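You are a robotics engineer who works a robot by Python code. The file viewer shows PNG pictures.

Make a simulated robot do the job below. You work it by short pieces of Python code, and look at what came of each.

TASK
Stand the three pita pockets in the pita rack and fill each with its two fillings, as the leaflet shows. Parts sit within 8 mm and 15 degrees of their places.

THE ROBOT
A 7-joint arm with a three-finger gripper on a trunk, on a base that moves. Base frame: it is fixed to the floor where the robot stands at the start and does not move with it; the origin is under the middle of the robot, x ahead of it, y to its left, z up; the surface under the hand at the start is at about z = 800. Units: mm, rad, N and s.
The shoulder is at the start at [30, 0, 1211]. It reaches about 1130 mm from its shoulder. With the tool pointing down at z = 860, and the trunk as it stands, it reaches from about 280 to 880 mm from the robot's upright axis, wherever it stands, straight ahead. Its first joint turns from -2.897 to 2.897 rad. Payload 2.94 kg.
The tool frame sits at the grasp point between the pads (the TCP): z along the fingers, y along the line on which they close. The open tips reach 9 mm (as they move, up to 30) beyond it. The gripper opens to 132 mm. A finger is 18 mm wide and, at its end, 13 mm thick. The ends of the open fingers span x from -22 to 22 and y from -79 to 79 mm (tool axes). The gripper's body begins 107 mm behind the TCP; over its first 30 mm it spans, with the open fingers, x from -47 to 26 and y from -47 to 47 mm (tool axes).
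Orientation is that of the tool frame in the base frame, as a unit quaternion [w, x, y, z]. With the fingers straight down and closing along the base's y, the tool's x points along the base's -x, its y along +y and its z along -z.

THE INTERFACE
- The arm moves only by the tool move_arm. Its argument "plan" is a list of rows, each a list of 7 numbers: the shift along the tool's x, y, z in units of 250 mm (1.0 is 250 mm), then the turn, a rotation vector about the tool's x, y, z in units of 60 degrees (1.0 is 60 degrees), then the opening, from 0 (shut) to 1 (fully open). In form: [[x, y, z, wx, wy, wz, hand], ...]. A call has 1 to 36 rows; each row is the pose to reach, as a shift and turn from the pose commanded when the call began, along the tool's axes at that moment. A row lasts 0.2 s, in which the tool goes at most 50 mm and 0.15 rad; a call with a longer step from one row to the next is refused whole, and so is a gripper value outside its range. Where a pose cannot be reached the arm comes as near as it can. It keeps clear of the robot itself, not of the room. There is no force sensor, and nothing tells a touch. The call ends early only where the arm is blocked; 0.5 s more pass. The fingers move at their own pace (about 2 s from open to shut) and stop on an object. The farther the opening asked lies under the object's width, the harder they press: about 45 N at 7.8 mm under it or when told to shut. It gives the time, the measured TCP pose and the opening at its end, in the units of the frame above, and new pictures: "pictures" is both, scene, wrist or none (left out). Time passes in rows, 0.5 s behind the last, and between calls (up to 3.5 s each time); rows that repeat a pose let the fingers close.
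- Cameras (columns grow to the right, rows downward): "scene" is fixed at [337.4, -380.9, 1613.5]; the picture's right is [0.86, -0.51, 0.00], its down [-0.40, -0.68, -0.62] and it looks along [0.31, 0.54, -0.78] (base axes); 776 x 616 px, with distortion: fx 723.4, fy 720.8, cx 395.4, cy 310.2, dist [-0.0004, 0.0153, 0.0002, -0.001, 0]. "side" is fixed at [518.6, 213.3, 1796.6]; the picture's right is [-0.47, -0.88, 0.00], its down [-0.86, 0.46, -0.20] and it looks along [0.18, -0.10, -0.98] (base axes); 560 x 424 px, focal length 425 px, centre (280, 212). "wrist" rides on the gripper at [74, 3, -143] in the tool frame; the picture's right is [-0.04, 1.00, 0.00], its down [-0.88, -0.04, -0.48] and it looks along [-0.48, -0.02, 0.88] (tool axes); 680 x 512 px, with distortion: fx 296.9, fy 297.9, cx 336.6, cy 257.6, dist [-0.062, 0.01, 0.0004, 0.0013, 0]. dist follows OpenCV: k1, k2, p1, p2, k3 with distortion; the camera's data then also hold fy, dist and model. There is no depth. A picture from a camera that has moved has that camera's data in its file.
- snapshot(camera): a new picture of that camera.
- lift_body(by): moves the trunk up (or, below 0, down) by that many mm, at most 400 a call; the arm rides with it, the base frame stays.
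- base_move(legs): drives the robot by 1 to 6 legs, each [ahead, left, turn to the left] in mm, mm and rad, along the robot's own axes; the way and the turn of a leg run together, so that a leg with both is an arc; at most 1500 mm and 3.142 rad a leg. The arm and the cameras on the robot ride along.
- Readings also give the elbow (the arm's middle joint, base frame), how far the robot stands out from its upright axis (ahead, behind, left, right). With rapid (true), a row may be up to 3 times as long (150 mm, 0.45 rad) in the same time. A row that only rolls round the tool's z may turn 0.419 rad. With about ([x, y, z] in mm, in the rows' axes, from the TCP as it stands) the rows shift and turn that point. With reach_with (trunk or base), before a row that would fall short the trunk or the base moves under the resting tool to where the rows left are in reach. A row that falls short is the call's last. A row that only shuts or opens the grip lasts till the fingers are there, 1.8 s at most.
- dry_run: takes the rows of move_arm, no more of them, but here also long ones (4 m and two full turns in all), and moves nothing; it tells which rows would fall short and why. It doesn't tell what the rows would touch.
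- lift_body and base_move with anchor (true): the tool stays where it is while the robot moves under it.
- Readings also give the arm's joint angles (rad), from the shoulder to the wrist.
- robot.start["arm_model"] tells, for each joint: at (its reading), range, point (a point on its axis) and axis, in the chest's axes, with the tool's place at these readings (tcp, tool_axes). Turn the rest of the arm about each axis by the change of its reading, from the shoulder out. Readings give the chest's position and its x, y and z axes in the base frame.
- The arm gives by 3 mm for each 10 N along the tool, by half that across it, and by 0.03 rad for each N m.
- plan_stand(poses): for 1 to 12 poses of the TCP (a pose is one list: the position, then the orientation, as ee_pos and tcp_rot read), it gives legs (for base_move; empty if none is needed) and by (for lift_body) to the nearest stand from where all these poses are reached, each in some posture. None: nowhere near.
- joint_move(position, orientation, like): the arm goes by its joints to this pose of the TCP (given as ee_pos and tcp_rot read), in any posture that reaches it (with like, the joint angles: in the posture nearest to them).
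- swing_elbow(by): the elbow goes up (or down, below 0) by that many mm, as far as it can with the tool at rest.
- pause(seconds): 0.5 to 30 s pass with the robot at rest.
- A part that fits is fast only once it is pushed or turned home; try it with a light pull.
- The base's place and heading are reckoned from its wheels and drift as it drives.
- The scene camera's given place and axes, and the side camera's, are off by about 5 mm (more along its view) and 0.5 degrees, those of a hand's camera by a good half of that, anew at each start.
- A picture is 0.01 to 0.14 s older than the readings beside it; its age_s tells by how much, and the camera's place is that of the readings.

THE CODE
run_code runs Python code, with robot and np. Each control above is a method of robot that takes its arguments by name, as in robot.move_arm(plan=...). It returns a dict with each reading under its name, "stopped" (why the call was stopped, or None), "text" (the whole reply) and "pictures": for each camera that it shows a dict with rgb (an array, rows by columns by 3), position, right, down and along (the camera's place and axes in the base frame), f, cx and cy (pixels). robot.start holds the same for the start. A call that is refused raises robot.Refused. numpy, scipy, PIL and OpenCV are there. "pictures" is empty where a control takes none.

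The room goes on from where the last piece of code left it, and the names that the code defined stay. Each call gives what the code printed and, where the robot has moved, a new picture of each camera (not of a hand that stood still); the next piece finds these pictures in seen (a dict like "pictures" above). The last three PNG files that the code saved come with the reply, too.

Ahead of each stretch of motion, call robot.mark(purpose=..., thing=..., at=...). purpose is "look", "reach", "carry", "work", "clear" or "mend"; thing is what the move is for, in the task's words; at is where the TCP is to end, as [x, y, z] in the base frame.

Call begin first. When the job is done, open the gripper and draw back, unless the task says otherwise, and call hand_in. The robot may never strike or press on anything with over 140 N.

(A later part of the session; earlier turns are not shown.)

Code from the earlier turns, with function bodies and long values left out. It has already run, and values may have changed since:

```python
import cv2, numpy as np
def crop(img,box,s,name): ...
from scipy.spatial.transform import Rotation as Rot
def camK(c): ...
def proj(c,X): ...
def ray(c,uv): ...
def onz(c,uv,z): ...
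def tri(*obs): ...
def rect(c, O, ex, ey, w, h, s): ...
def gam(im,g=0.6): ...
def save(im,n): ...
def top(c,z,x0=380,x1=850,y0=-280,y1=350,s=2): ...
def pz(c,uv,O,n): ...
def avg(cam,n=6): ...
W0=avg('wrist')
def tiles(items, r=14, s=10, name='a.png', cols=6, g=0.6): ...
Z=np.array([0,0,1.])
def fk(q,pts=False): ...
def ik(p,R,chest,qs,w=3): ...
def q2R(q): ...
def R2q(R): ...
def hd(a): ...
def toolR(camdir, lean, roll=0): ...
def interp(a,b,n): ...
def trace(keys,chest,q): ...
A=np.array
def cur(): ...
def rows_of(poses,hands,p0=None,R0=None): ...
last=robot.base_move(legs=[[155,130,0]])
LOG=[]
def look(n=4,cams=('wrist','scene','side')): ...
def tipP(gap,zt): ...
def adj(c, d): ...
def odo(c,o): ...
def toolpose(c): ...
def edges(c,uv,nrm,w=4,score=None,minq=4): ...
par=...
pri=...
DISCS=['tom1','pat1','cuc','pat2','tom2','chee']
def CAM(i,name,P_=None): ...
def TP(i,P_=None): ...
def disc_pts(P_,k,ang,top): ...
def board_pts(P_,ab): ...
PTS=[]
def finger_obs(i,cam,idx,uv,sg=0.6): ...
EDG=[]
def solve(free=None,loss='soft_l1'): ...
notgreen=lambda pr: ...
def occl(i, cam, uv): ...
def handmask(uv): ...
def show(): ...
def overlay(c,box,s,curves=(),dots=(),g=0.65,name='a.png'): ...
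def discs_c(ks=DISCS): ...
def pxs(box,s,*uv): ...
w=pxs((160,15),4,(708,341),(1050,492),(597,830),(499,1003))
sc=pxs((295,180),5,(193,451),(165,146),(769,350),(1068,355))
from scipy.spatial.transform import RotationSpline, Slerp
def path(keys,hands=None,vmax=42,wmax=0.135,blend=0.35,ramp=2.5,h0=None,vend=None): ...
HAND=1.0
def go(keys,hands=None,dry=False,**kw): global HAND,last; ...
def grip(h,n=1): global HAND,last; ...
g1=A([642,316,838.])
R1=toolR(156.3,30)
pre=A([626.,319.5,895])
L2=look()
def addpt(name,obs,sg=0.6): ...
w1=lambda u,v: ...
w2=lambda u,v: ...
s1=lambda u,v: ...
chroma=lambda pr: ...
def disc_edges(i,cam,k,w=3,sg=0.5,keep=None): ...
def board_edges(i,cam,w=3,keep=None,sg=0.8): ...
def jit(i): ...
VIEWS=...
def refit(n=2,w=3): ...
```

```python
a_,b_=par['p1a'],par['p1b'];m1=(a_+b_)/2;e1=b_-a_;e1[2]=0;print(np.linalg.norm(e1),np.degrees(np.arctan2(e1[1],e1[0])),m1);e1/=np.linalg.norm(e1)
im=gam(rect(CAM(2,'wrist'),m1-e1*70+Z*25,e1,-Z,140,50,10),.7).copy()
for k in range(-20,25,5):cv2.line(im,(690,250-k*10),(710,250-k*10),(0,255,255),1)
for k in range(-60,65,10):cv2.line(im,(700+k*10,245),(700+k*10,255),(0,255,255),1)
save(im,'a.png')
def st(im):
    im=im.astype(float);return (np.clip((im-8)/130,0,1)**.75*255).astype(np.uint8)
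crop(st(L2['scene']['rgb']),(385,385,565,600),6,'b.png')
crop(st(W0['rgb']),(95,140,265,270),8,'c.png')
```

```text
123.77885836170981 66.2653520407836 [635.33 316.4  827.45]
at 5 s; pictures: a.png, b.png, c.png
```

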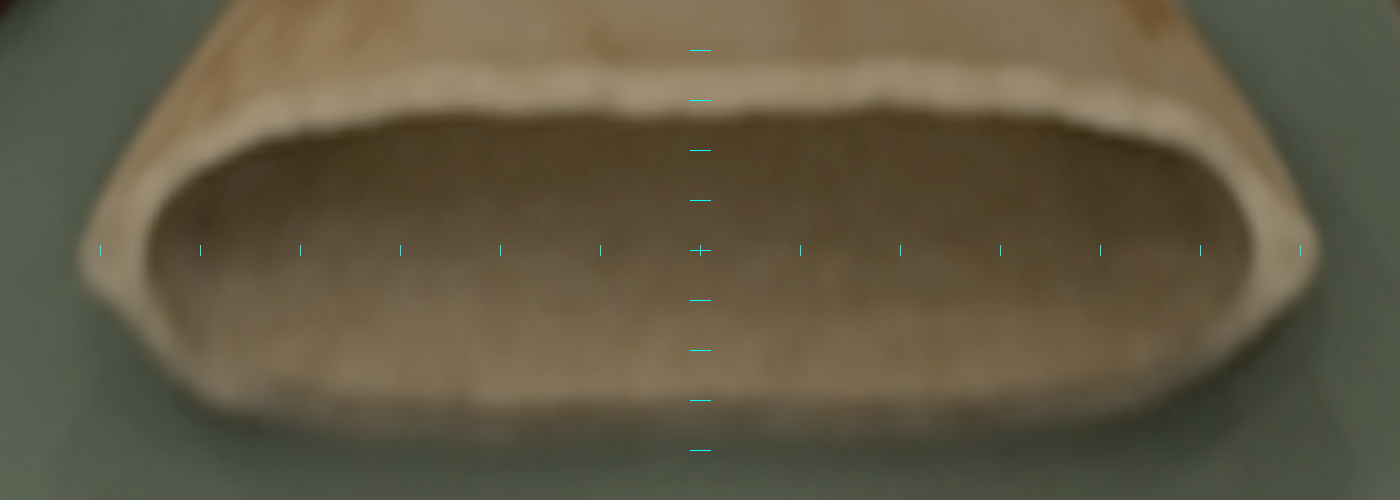

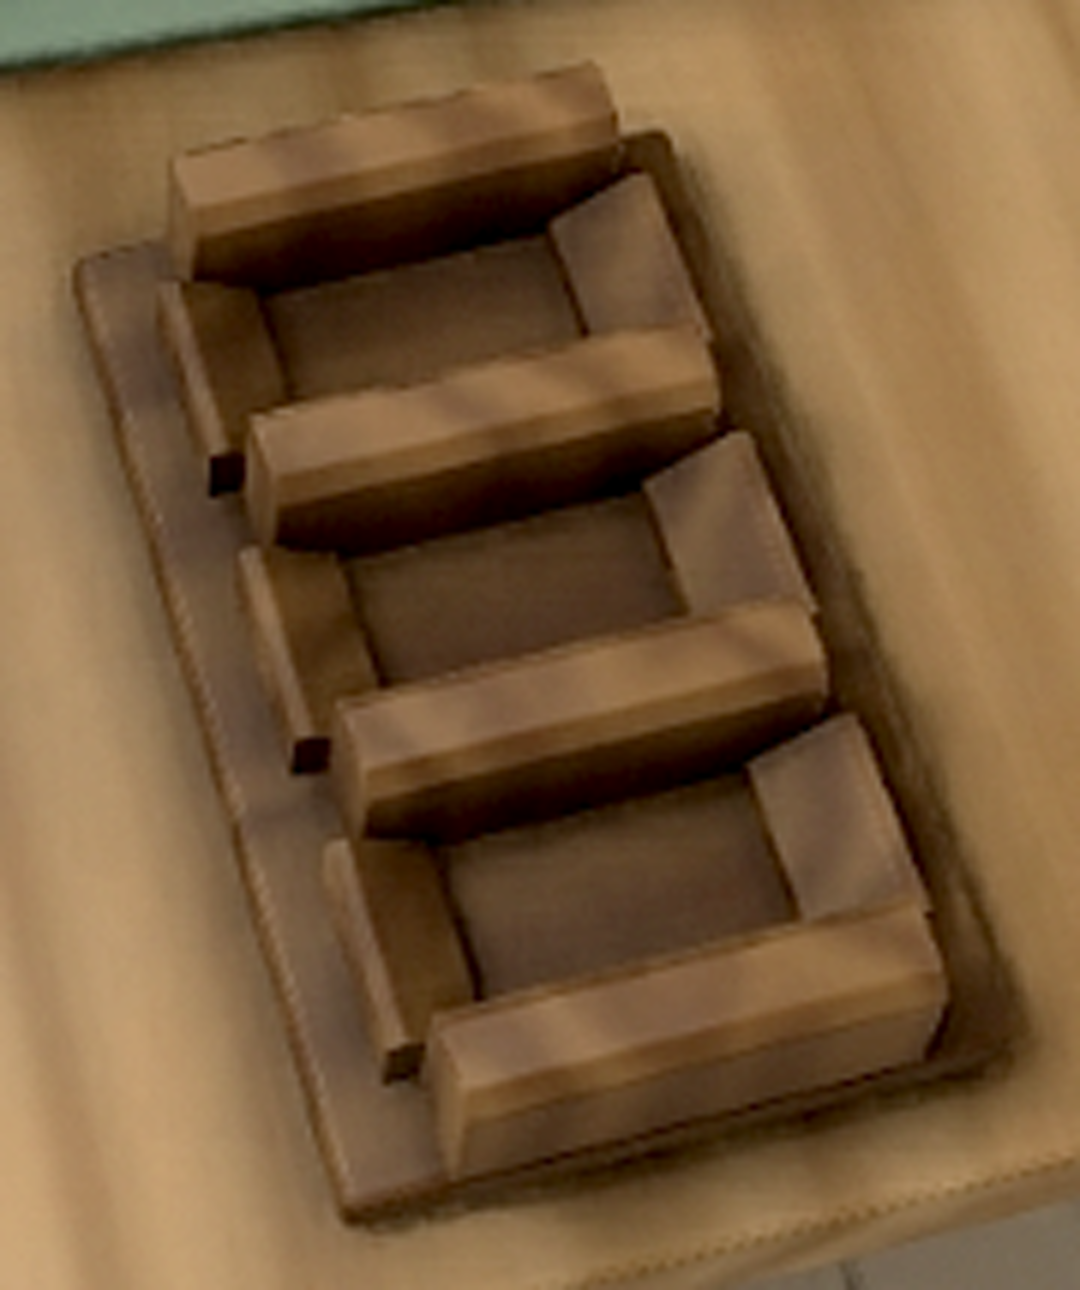

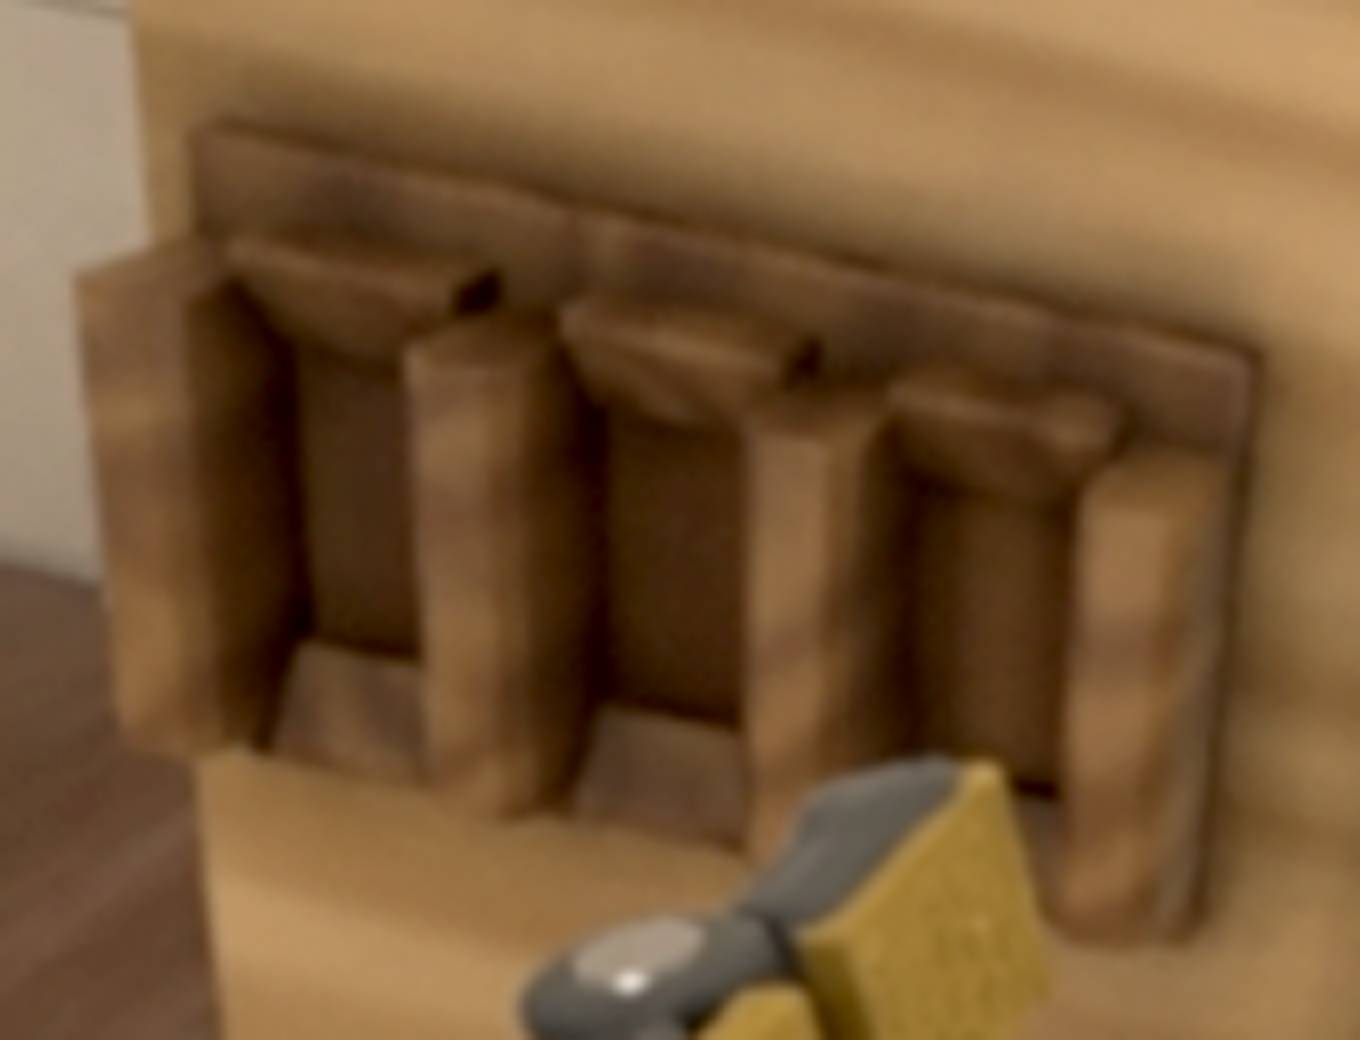

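```python
par['rack']=A([593.,-103,np.radians(-15)])
par['rd']=A([60.,46,6,10,45,38, 65,100,8, 50,30,32,20]) # P,Ld,wt,wf,ht,hc, Lb,Wb,hb, Le,he,Lf,ws
pri['rd']=(par['rd'].copy(),np.ones(13)*10)
def rk(P_,a,b,h):
    x,y,t=P_['rack'];return A([x+a*np.cos(t)-b*np.sin(t),y+a*np.sin(t)+b*np.cos(t),800.5+h])
def rpt(P_,kind,j,sa,sb):
    P,Ld,wt,wf,ht,hc,Lb,Wb,hb,Le,he,Lf,ws=P_['rd']
    if kind=='t':return rk(P_,sa*Ld,(1.5-j)*P+sb*wt,ht)
    if kind=='c':return rk(P_,sa*Ld,(1.5-j)*P+sb*wf,hc)
    if kind=='b':return rk(P_,sa*Lb,sb*Wb,hb)
    if kind=='e':return rk(P_,sa*Le,(1-j)*P+sb*ws,he)
    if kind=='f':return rk(P_,sa*Lf,(1-j)*P+sb*ws,hb)
def rack_obs(i,cam,box,s,d,sg=.6):
    ks=list(d);PTS.append((i,cam,lambda P_:A([rpt(P_,*k) for k in ks]),A(pxs(box,s,*d.values())),sg))
rack_obs(2,'scene',(385,385),6,{('t',0,-1,1):(172,160),('t',0,-1,-1):(186,208),('c',0,-1,-1):(196,238),('t',0,1,1):(592,62),('c',0,1,-1):(617,135),
('t',1,-1,1):(253,416),('t',1,-1,-1):(268,474),('c',1,-1,-1):(277,506),('t',1,1,-1):(707,366),('c',1,1,-1):(719,404),
('t',2,-1,1):(342,708),('t',2,-1,-1):(360,770),('c',2,-1,-1):(369,804),('t',2,1,-1):(820,655),('c',2,1,-1):(828,690),
('t',3,-1,1):(437,1016),('t',3,-1,-1):(460,1090),('c',3,-1,-1):(468,1125),('t',3,1,1):(918,900),('t',3,1,-1):(938,964),('c',3,1,-1):(947,1002),
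('b',0,-1,1):(78,265),('b',0,-1,-1):(343,1205),('b',0,1,1):(660,131),('b',0,1,-1):(1015,1040),
('e',0,1,1):(645,172),('e',1,1,1):(745,432),('e',2,1,1):(852,712),('f',0,1,1):(549,222),('f',1,1,1):(643,484),('f',2,1,1):(747,767),
('e',0,-1,1):(181,283),('e',1,-1,1):(260,548),('e',2,-1,1):(348,840),('e',0,-1,-1):(226,455),('e',1,-1,-1):(310,738),('e',2,-1,-1):(403,1045)})
rack_obs(0,'wrist',(95,140),8,{('t',3,-1,-1):(78,275),('t',2,-1,-1):(408,345),('t',1,-1,-1):(748,420),('t',1,-1,1):(828,437),('t',0,-1,-1):(1085,485),('t',0,-1,1):(1165,508),('b',0,-1,-1):(195,128),('b',0,-1,1):(1255,355),('f',2,1,-1):(300,642),('f',1,1,-1):(598,706)},.9)
print(solve());print(par['rack'][:2],np.degrees(par['rack'][2]),par['rd'],par['zb'])
def rack_c():
    C=[];sq=[(-1,-1),(-1,1),(1,1),(1,-1),(-1,-1)]
    for j in range(4):C.append(A([rpt(par,'t',j,*s) for s in sq]))
    C.append(A([rpt(par,'b',0,*s) for s in sq]))
    for j in range(3):
        for sa in(-1,1):C.append(A([rpt(par,'e',j,sa,-1),rpt(par,'e',j,sa,1),rpt(par,'f',j,sa,1),rpt(par,'f',j,sa,-1),rpt(par,'e',j,sa,-1)]))
    return C
overlay(CAM(2,'scene'),(385,385,565,600),5,rack_c(),name='a.png',g=.5)
overlay(CAM(2,'side'),(325,160,445,255),9,rack_c(),name='b.png',g=.5)
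overlay(CAM(1,'wrist'),(0,40,170,190),7,rack_c(),name='c.png',g=.5);
```

```text
0.5729111926968975
[ 596.99 -112.7 ] -16.15738191276801 [59.83 44.29  6.03 11.06 49.23 45.69 63.79 98.38 11.33 48.48 29.33 33.37
 20.05] [808.37]
at 5 s; pictures: a.png, b.png, c.png
```

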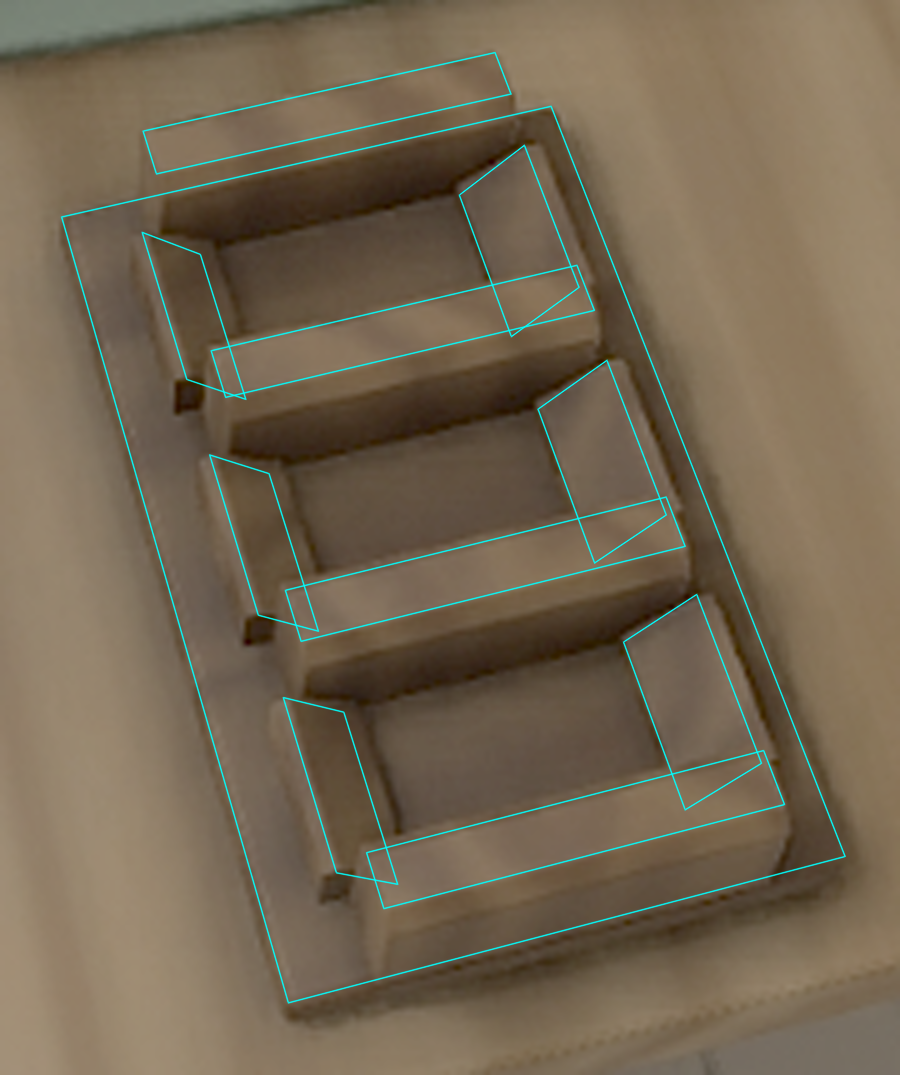

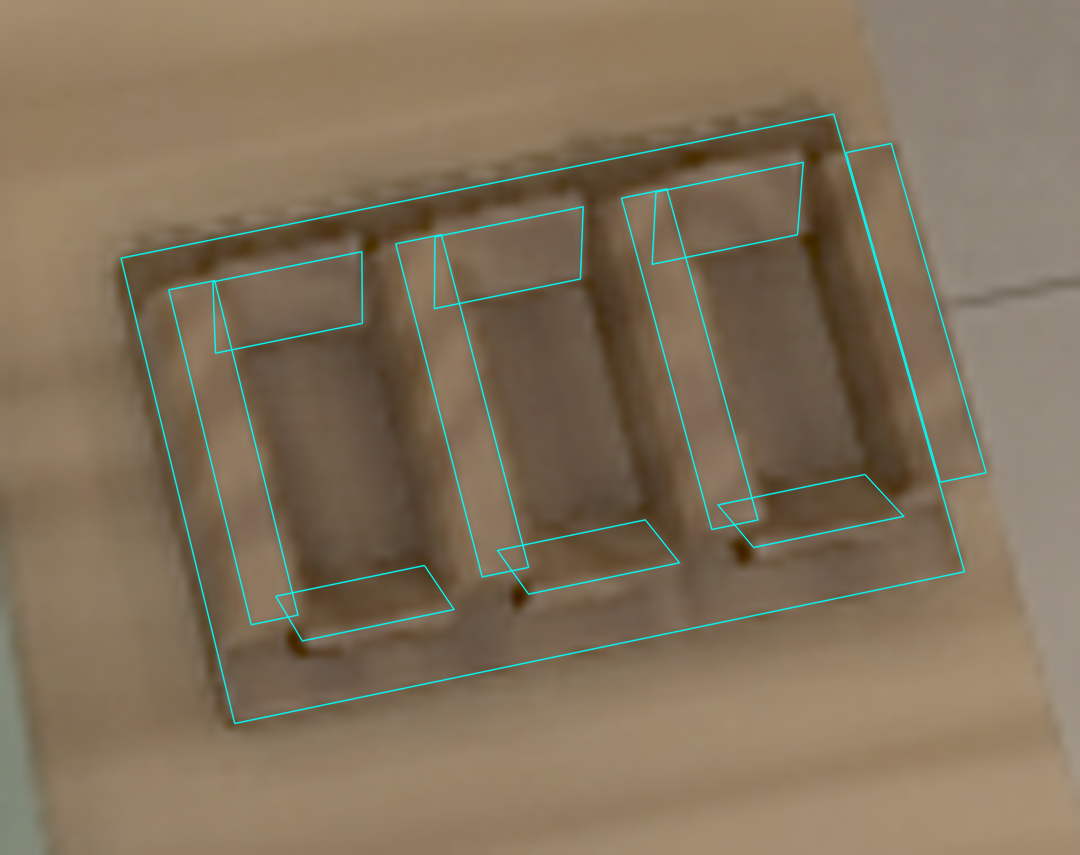

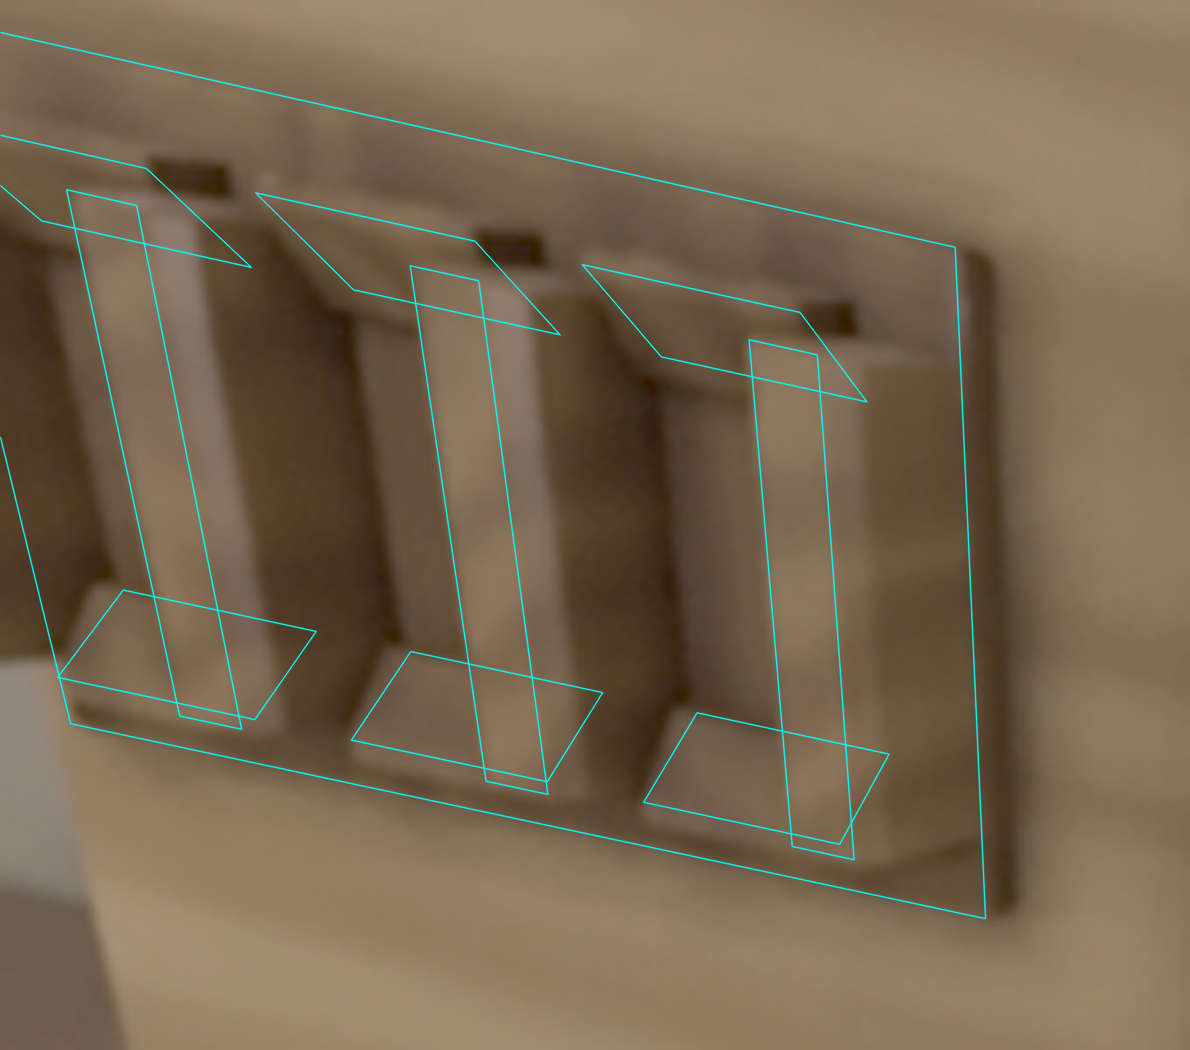

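```python
m1=(par['p1a']+par['p1b'])/2
R1=toolR(156.3,30);g1=m1-R1@A([9,0,1.5]);print(g1)
robot.mark(purpose='reach',thing='pita pocket',at=g1.tolist())
go([(g1,R1)],vmax=20,ramp=2)
L3=look();p,R=TP(3);print([R.T@(par[k]-p) for k in('p1a','p1b')])
crop(gam(L3['wrist']['rgb'],.7),(170,150,510,350),5,'a.png')
```

```text
[641.71 313.59 833.24]
6 rows; stopped None pos [643.9 315.7 834.4] err [2.19 2.11 1.16] rot err mrad [ 2.3  -4.01 -2.49] gap 132.0 q [-0.62, -0.086, 1.513, 1.321, -1.367, 0.456, 2.316] chest [161.8, 136.1, 1219.1]
[array([  9.57, -63.42,   3.5 ]), array([ 9.1 , 60.37,  2.28])]
at 6 s; pictures: scene, wrist, side, a.png
```

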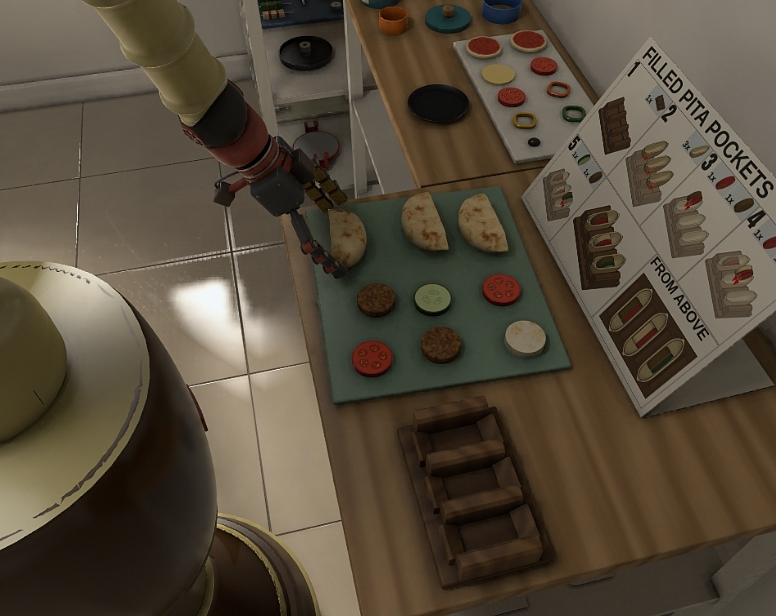

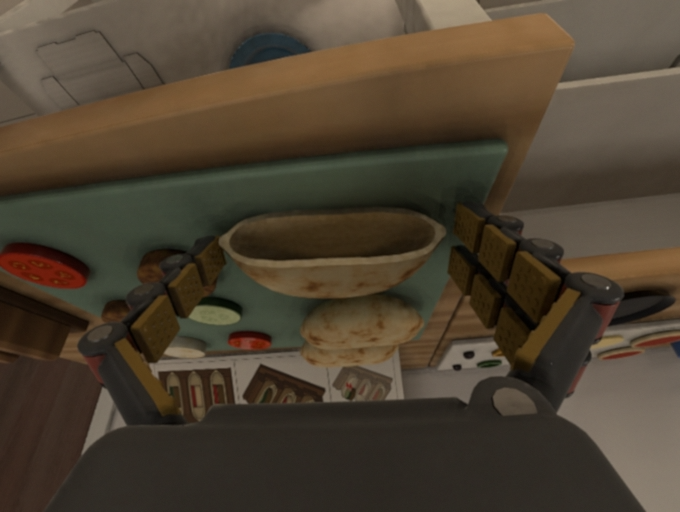

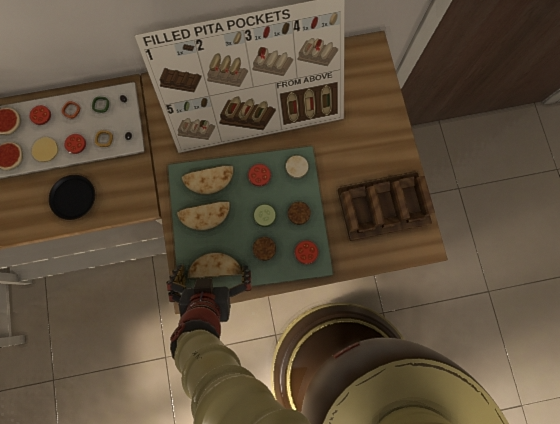

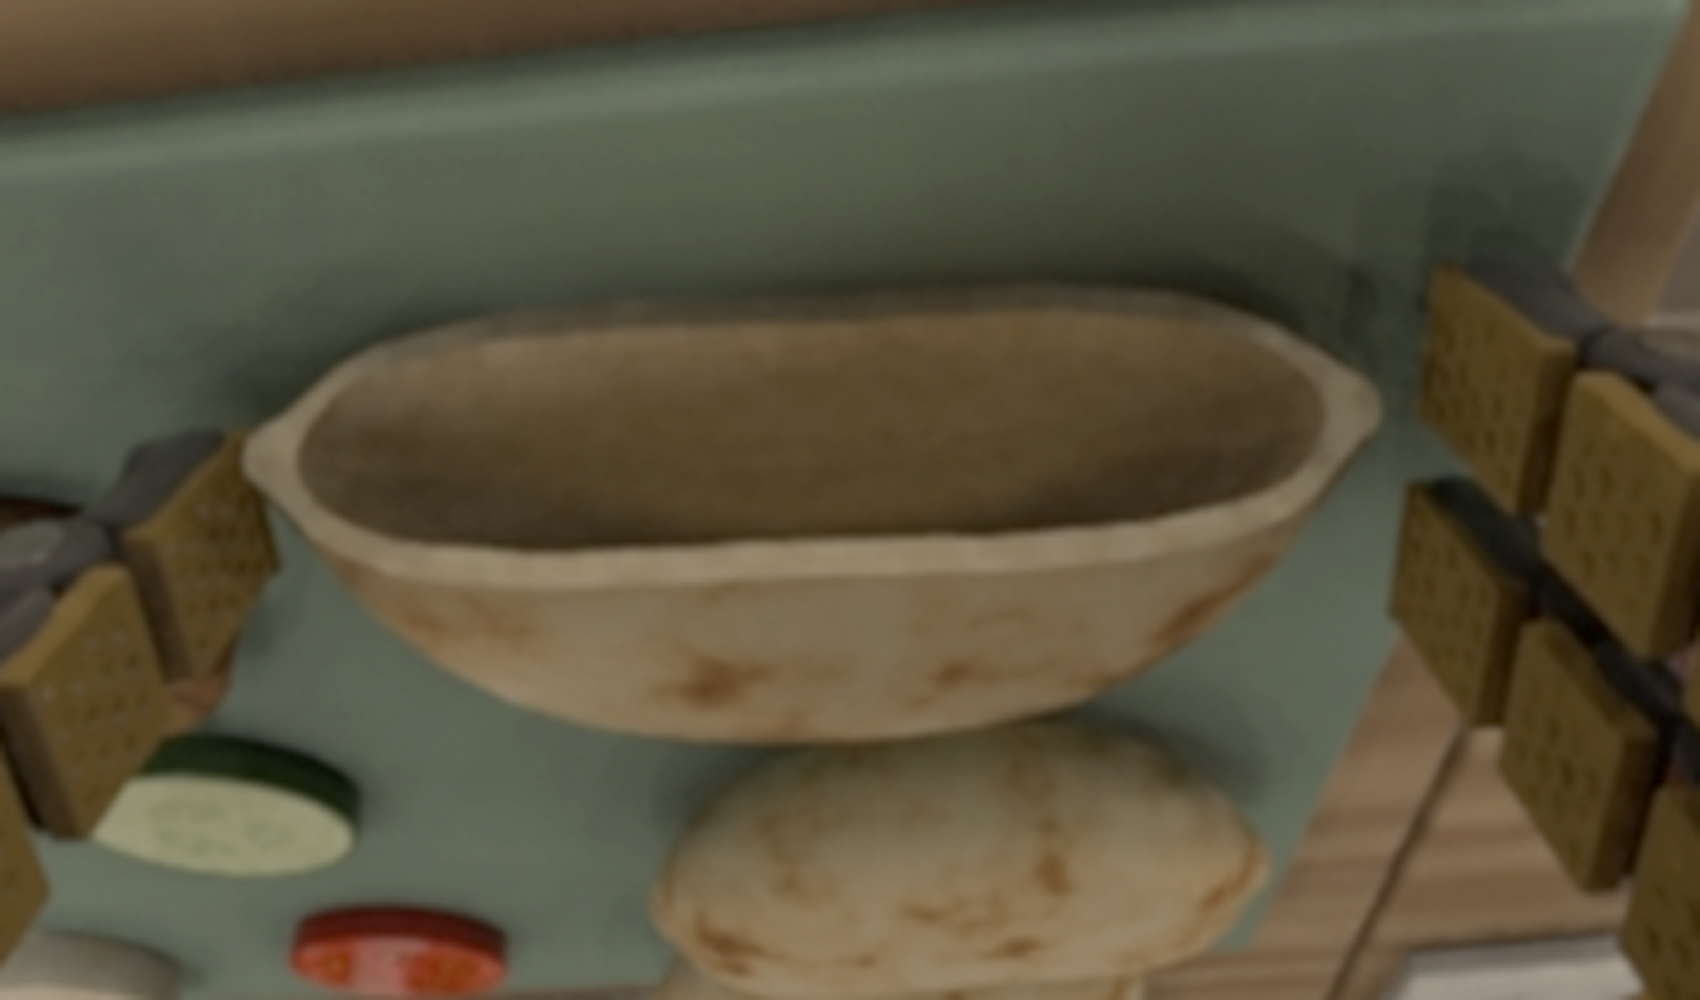

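```python
w3=lambda u,v:(3,'wrist',pxs((170,150),5,(u,v))[0]);jit(3)
addpt('p1a',[w3(243,458)]);addpt('p1b',[w3(1382,408)]);addpt('sp1',[w3(715,684)]);addpt('sp2',[w3(953,673)]);addpt('sp3',[w3(1015,946)]);addpt('sp5',[w3(1051,868)],1.)
VIEWS.append((3,'wrist',['tom1','cuc','tom2'],lambda uv:handmask(uv)&~((uv[:,0]>295)&(uv[:,0]<425)&(uv[:,1]>290))))
refit(1);print(par['zb'],par['p1a'],par['p1b'],par['wrist'])
grip(118/132)
L4=look();print(TP(3)[0],TP(4)[0])
crop(gam(L4['wrist']['rgb'],.7),(170,150,510,350),5,'a.png')
```

```text
0.5847239326902659
[808.74] [610.01 259.56 827.89] [659.94 372.51 828.75] [ 0.05  0.27 -1.04 -0.   -0.   -0.01]
gap 123.4 None [642.  314.3 833.5]
[641.8  315.58 834.41] [641.65 316.11 834.66]
at 8 s; pictures: scene, wrist, side, a.png
```

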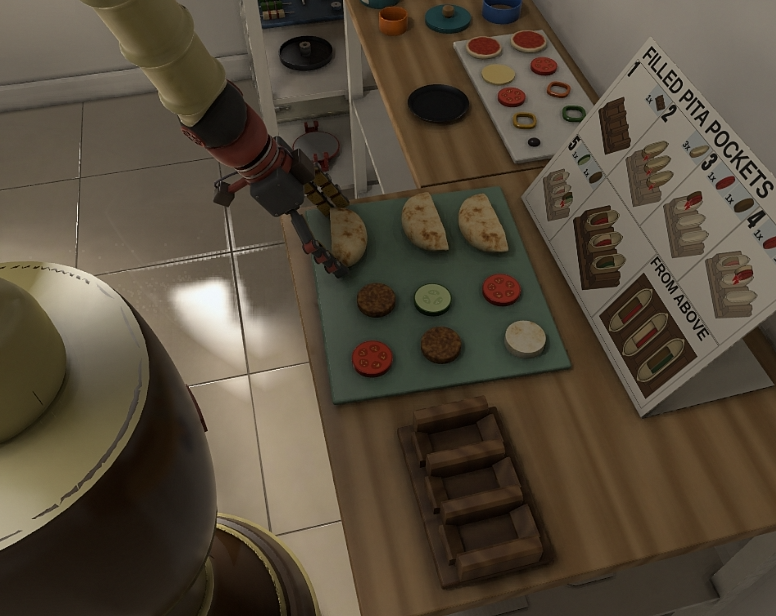

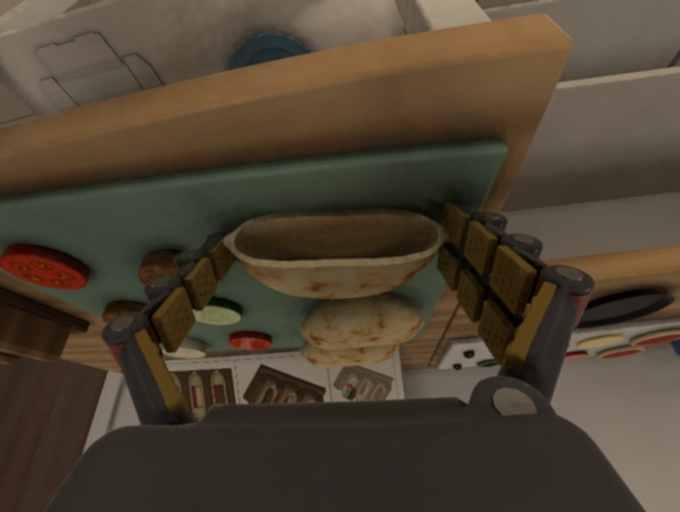

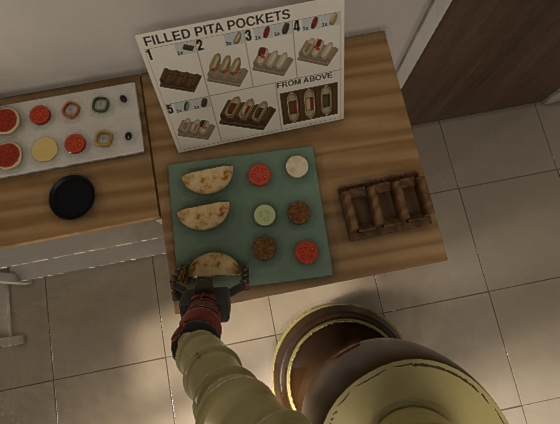

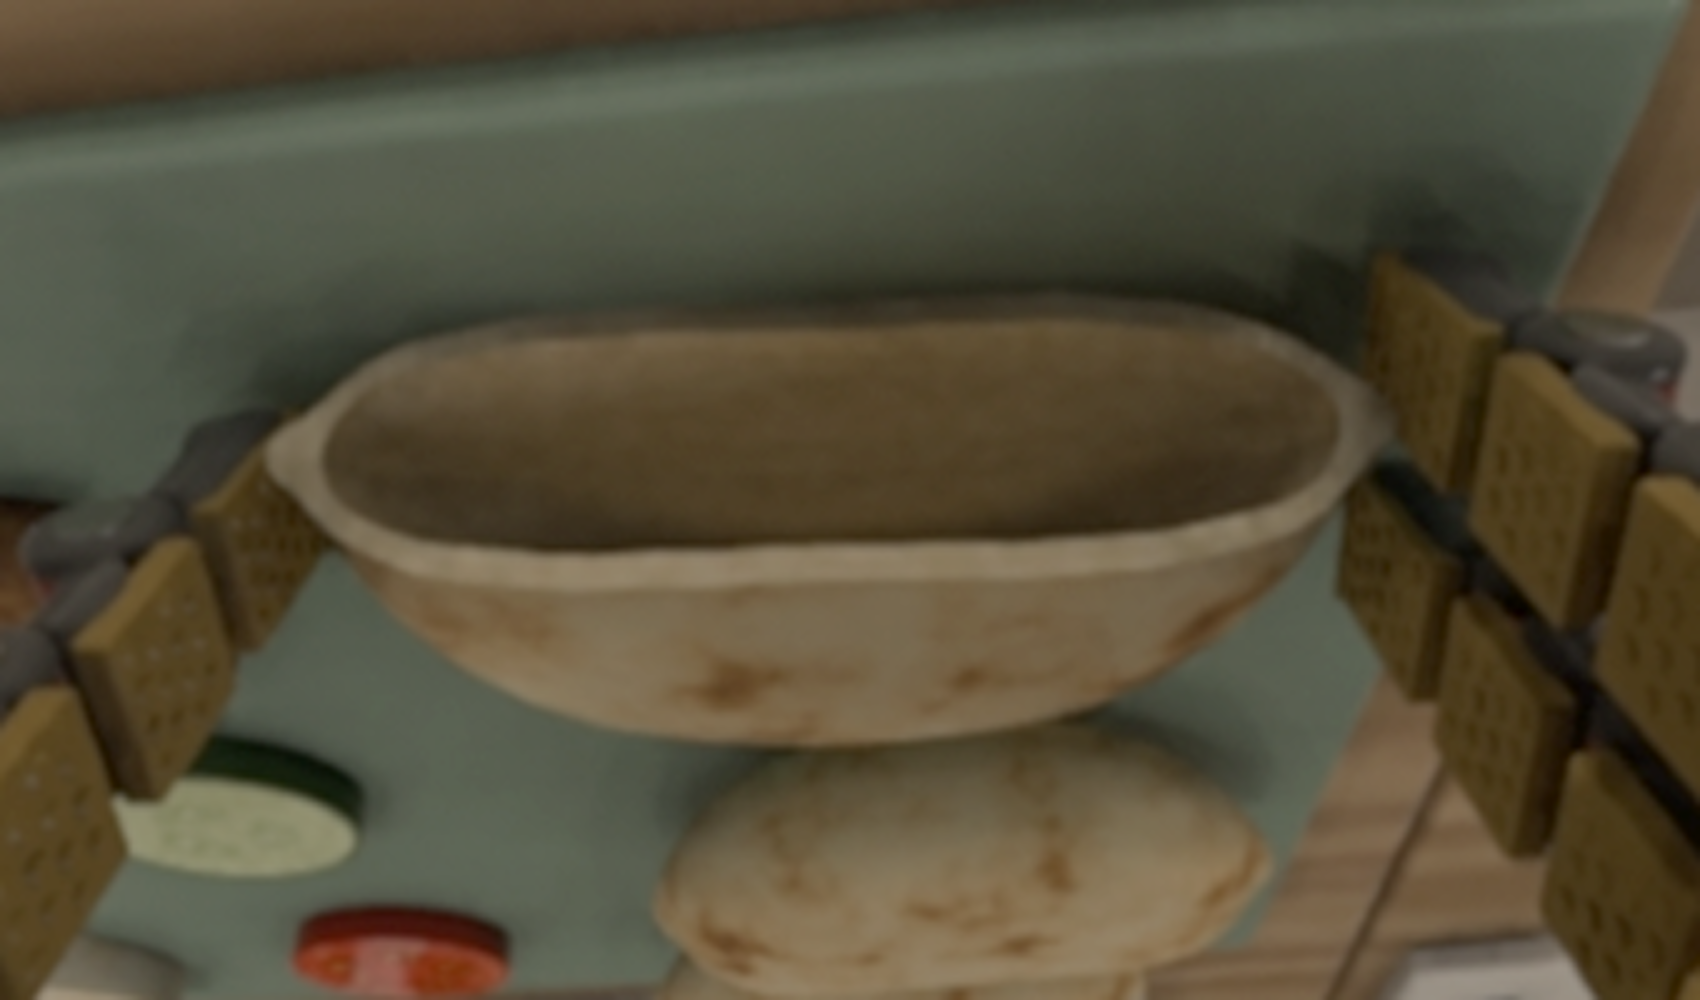

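```python
r=robot.snapshot(camera='wrist');print(r.keys(), r.get('text'))
CMD=(pre+R1@L2['R'].T@(g1-L2['p']), R1@L2['R'].T@R1)
print('cmd',CMD[0]);
for i,C in((2,(pre,R1)),(3,CMD),(4,CMD)):
    p,R=TP(i);print(i,p-C[0],1000*Rot.from_matrix(R@C[1].T).as_rotvec())
def reading(): return A(last['ee_pos'],float),q2R(last['tcp_rot'])
def cur(): return CMD
def go(keys,hands=None,dry=False,**kw):
    global last,HAND,CMD
    ps,hs=path(keys,hands,**kw);rows=rows_of(ps,hs)
    if dry:
        print(len(rows),'rows',robot.dry_run(plan=rows)['text']);return ps
    last=robot.move_arm(plan=rows);HAND=hs[-1];p,R=reading();CMD=ps[-1]
    print(len(rows),'rows; stopped',last['stopped'],'pos',p,'err',p-ps[-1][0],'rot err mrad',1000*Rot.from_matrix(R@ps[-1][1].T).as_rotvec(),'gap',last['finger_gap'],'q',last['joint angles'],'chest',last['chest position'])
    if last['stopped'] or np.linalg.norm(p-ps[-1][0])>6:print(last['text'])
def look(n=4,cams=('scene','side','wrist')):
    d={c:avg(c,n) for c in cams};d['p'],d['R']=reading();d['cmd']=CMD;d['gap']=last['finger_gap'];d['q']=last['joint angles'];LOG.append(d)
    i=len(LOG)-1;p,R=TP(i);print('view',i,'at rest',p,'off cmd',p-CMD[0],1000*Rot.from_matrix(R@CMD[1].T).as_rotvec());return i
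# pita model: local axes a (along mouth), n (across), u (up, out of the mouth)
ins=dict(La=55.3,Wn=14.25);
def mouth(L,W,e,n=60):
    t=np.linspace(0,2*np.pi,n);return np.c_[L*np.sign(np.cos(t))*abs(np.cos(t))**e[0],W*np.sign(np.sin(t))*abs(np.sin(t))**e[1],0*t]
INN=mouth(55.3,14.25,(0.62,0.62));
def pita_c(o,M): 
    t=np.linspace(0,np.pi,30)
    return [o+INN@M.T,o+np.c_[62*np.cos(t),0*t,-54*np.sin(t)]@M.T,o+A([[-30,18.75,0],[30,18.75,0]])@M.T,o+A([[-30,-18.75,0],[30,-18.75,0]])@M.T]
m1=(par['p1a']+par['p1b'])/2;e1=par['p1b']-par['p1a'];e1[2]=0;e1/=np.linalg.norm(e1)
M1=np.c_[e1,Z,np.cross(e1,Z)]
if M1[:2,2]@hd(156)[:2]<0:M1=np.c_[e1,-Z,-np.cross(e1,Z)]
print(M1)
overlay(CAM(3,'wrist'),(190,170,480,320),6,pita_c(m1,M1),name='a.png')
th=par['rack'][2];E1=A([np.cos(th),np.sin(th),0]);E2=A([-E1[1],E1[0],0]);RH=np.degrees(th)
def slot(j,h): return rk(par,0,(1-j)*par['rd'][0],h)
Rp=toolR(RH+90,-60);tip_t=A([9.,0,3.]);
above=slot(2,64.5+58)-Rp@tip_t;print(above)
K=[(g1+A([-6,-6,62]),toolR(152,27)),(A([600,60,965.]),toolR(105,-25)),(above,Rp)]
ps=go(K,dry=True)
```

```text
dict_keys(['stopped', 'text', 'taken', 'pictures']) taken
cmd [641.09 315.86 833.44]
2 [ 0.96 -0.62  0.69] [-3.76  5.91  0.98]
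3 [ 0.71 -0.28  0.97] [-3.08  5.82 -1.21]
4 [0.56 0.25 1.22] [-0.43  5.   -1.8 ]
[[ 0.4  -0.   -0.91]
 [ 0.91 -0.    0.4 ]
 [ 0.   -1.   -0.  ]]
[ 577.74 -176.72  916.71]
20 rows every row is in reach
at 8 s; pictures: scene, wrist, side, a.png
```

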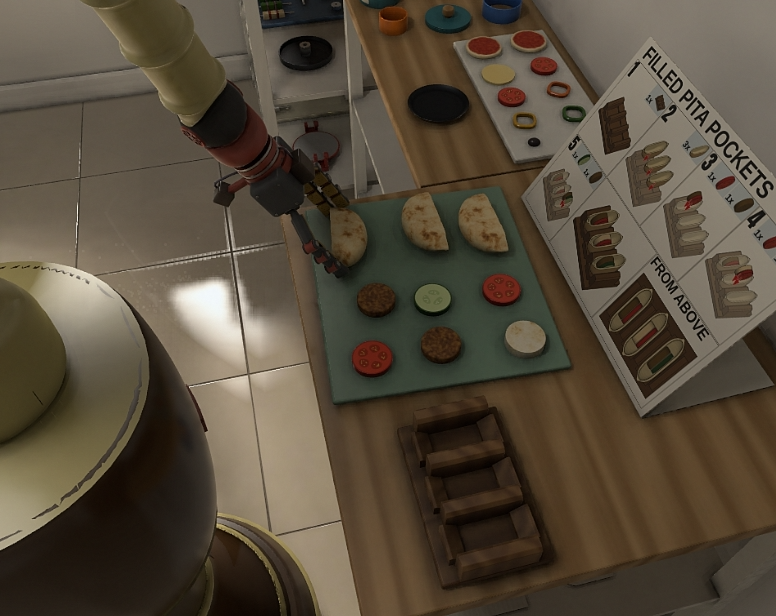

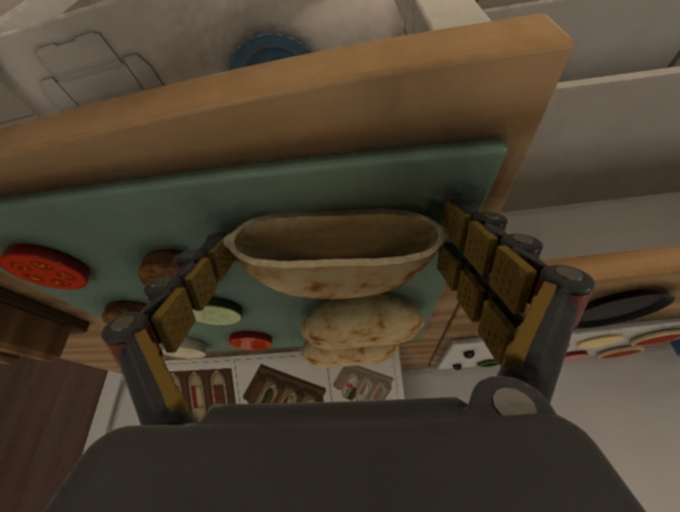

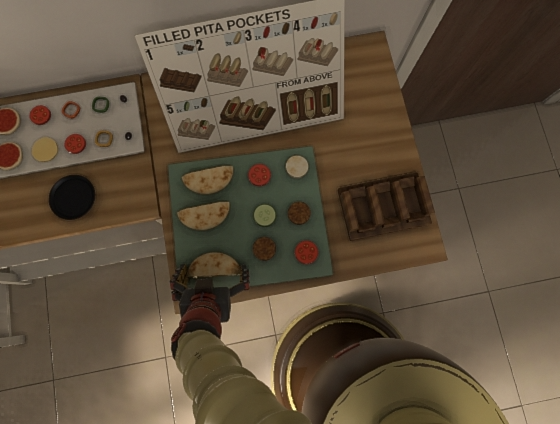

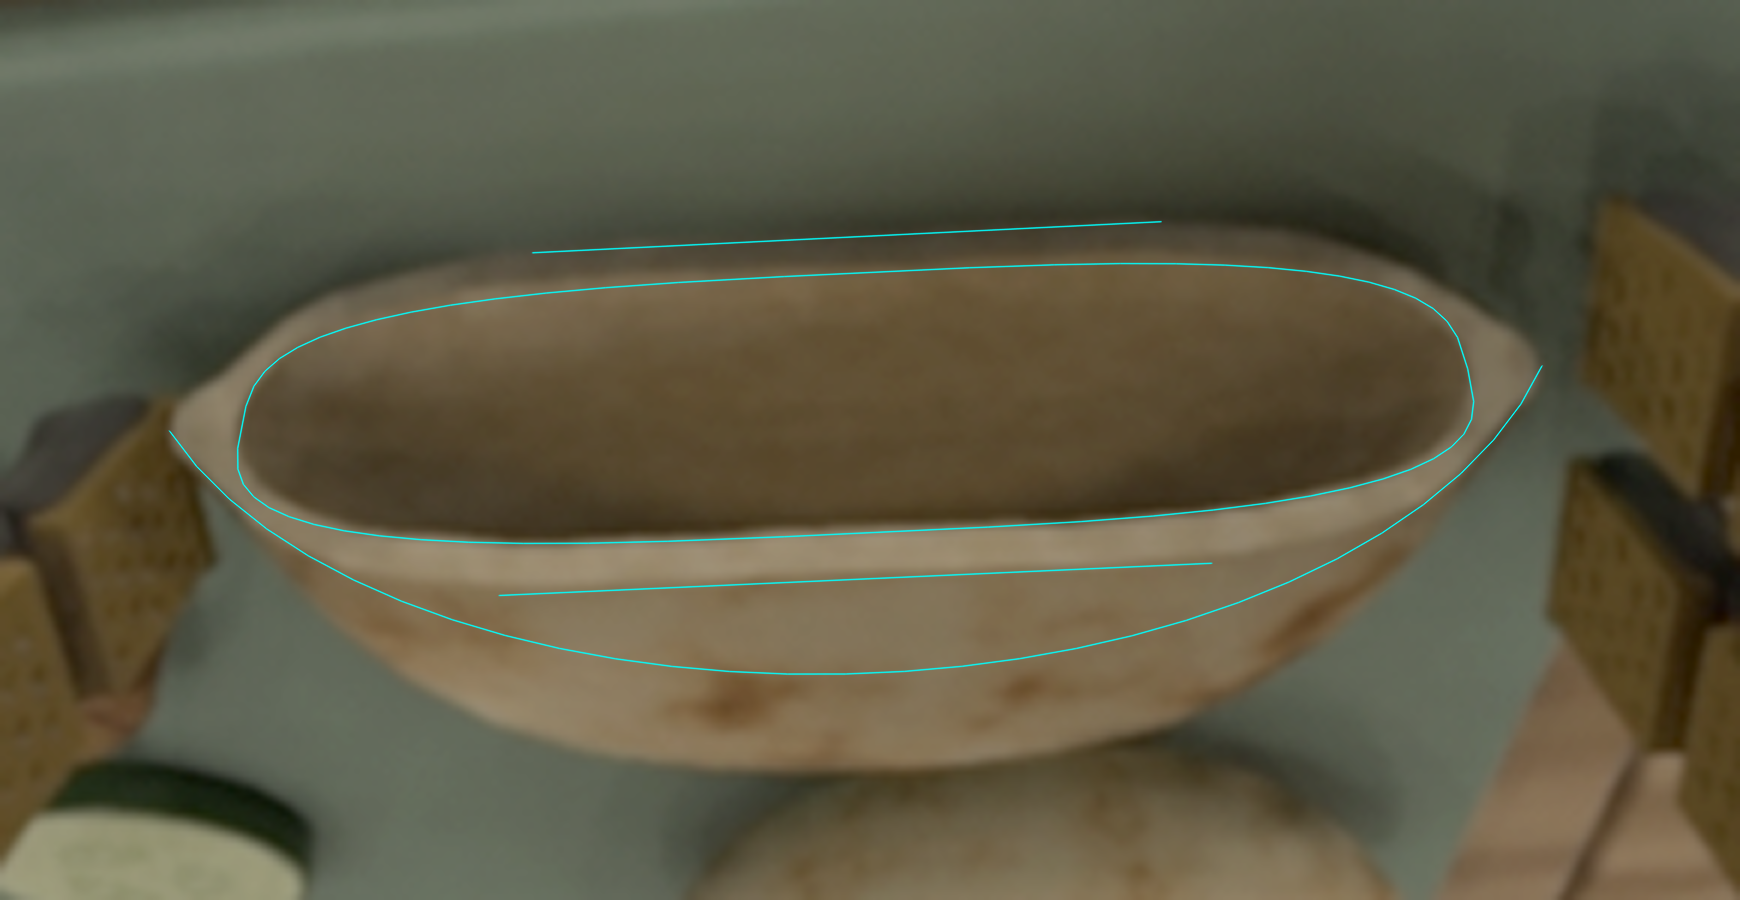

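```python
robot.mark(purpose='carry',thing='pita pocket',at=(above-Z*57).tolist())
go(K,vmax=36,wmax=.12)
i=look()
p,R=TP(i);o=p+R@tip_t;M=np.c_[E1,E2,Z]
overlay(CAM(i,'wrist'),(170,130,510,420),5,pita_c(o,M)+rack_c(),name='a.png')
overlay(CAM(i,'side'),(325,150,475,265),8,pita_c(o,M)+rack_c(),name='b.png',g=.5);
```

```text
21 rows; stopped None pos [ 579.4 -177.   918. ] err [ 1.66 -0.28  1.29] rot err mrad [1.46 4.4  5.58] gap 118.1 q [1.019, 0.822, 0.44, 1.395, 0.707, 1.4, 0.358] chest [161.5, 125.3, 1219.4]
view 5 at rest [ 578.1  -176.75  918.54] off cmd [ 0.35 -0.03  1.83] [3.26 2.67 2.56]
at 13 s; pictures: scene, wrist, side, a.png, b.png
```

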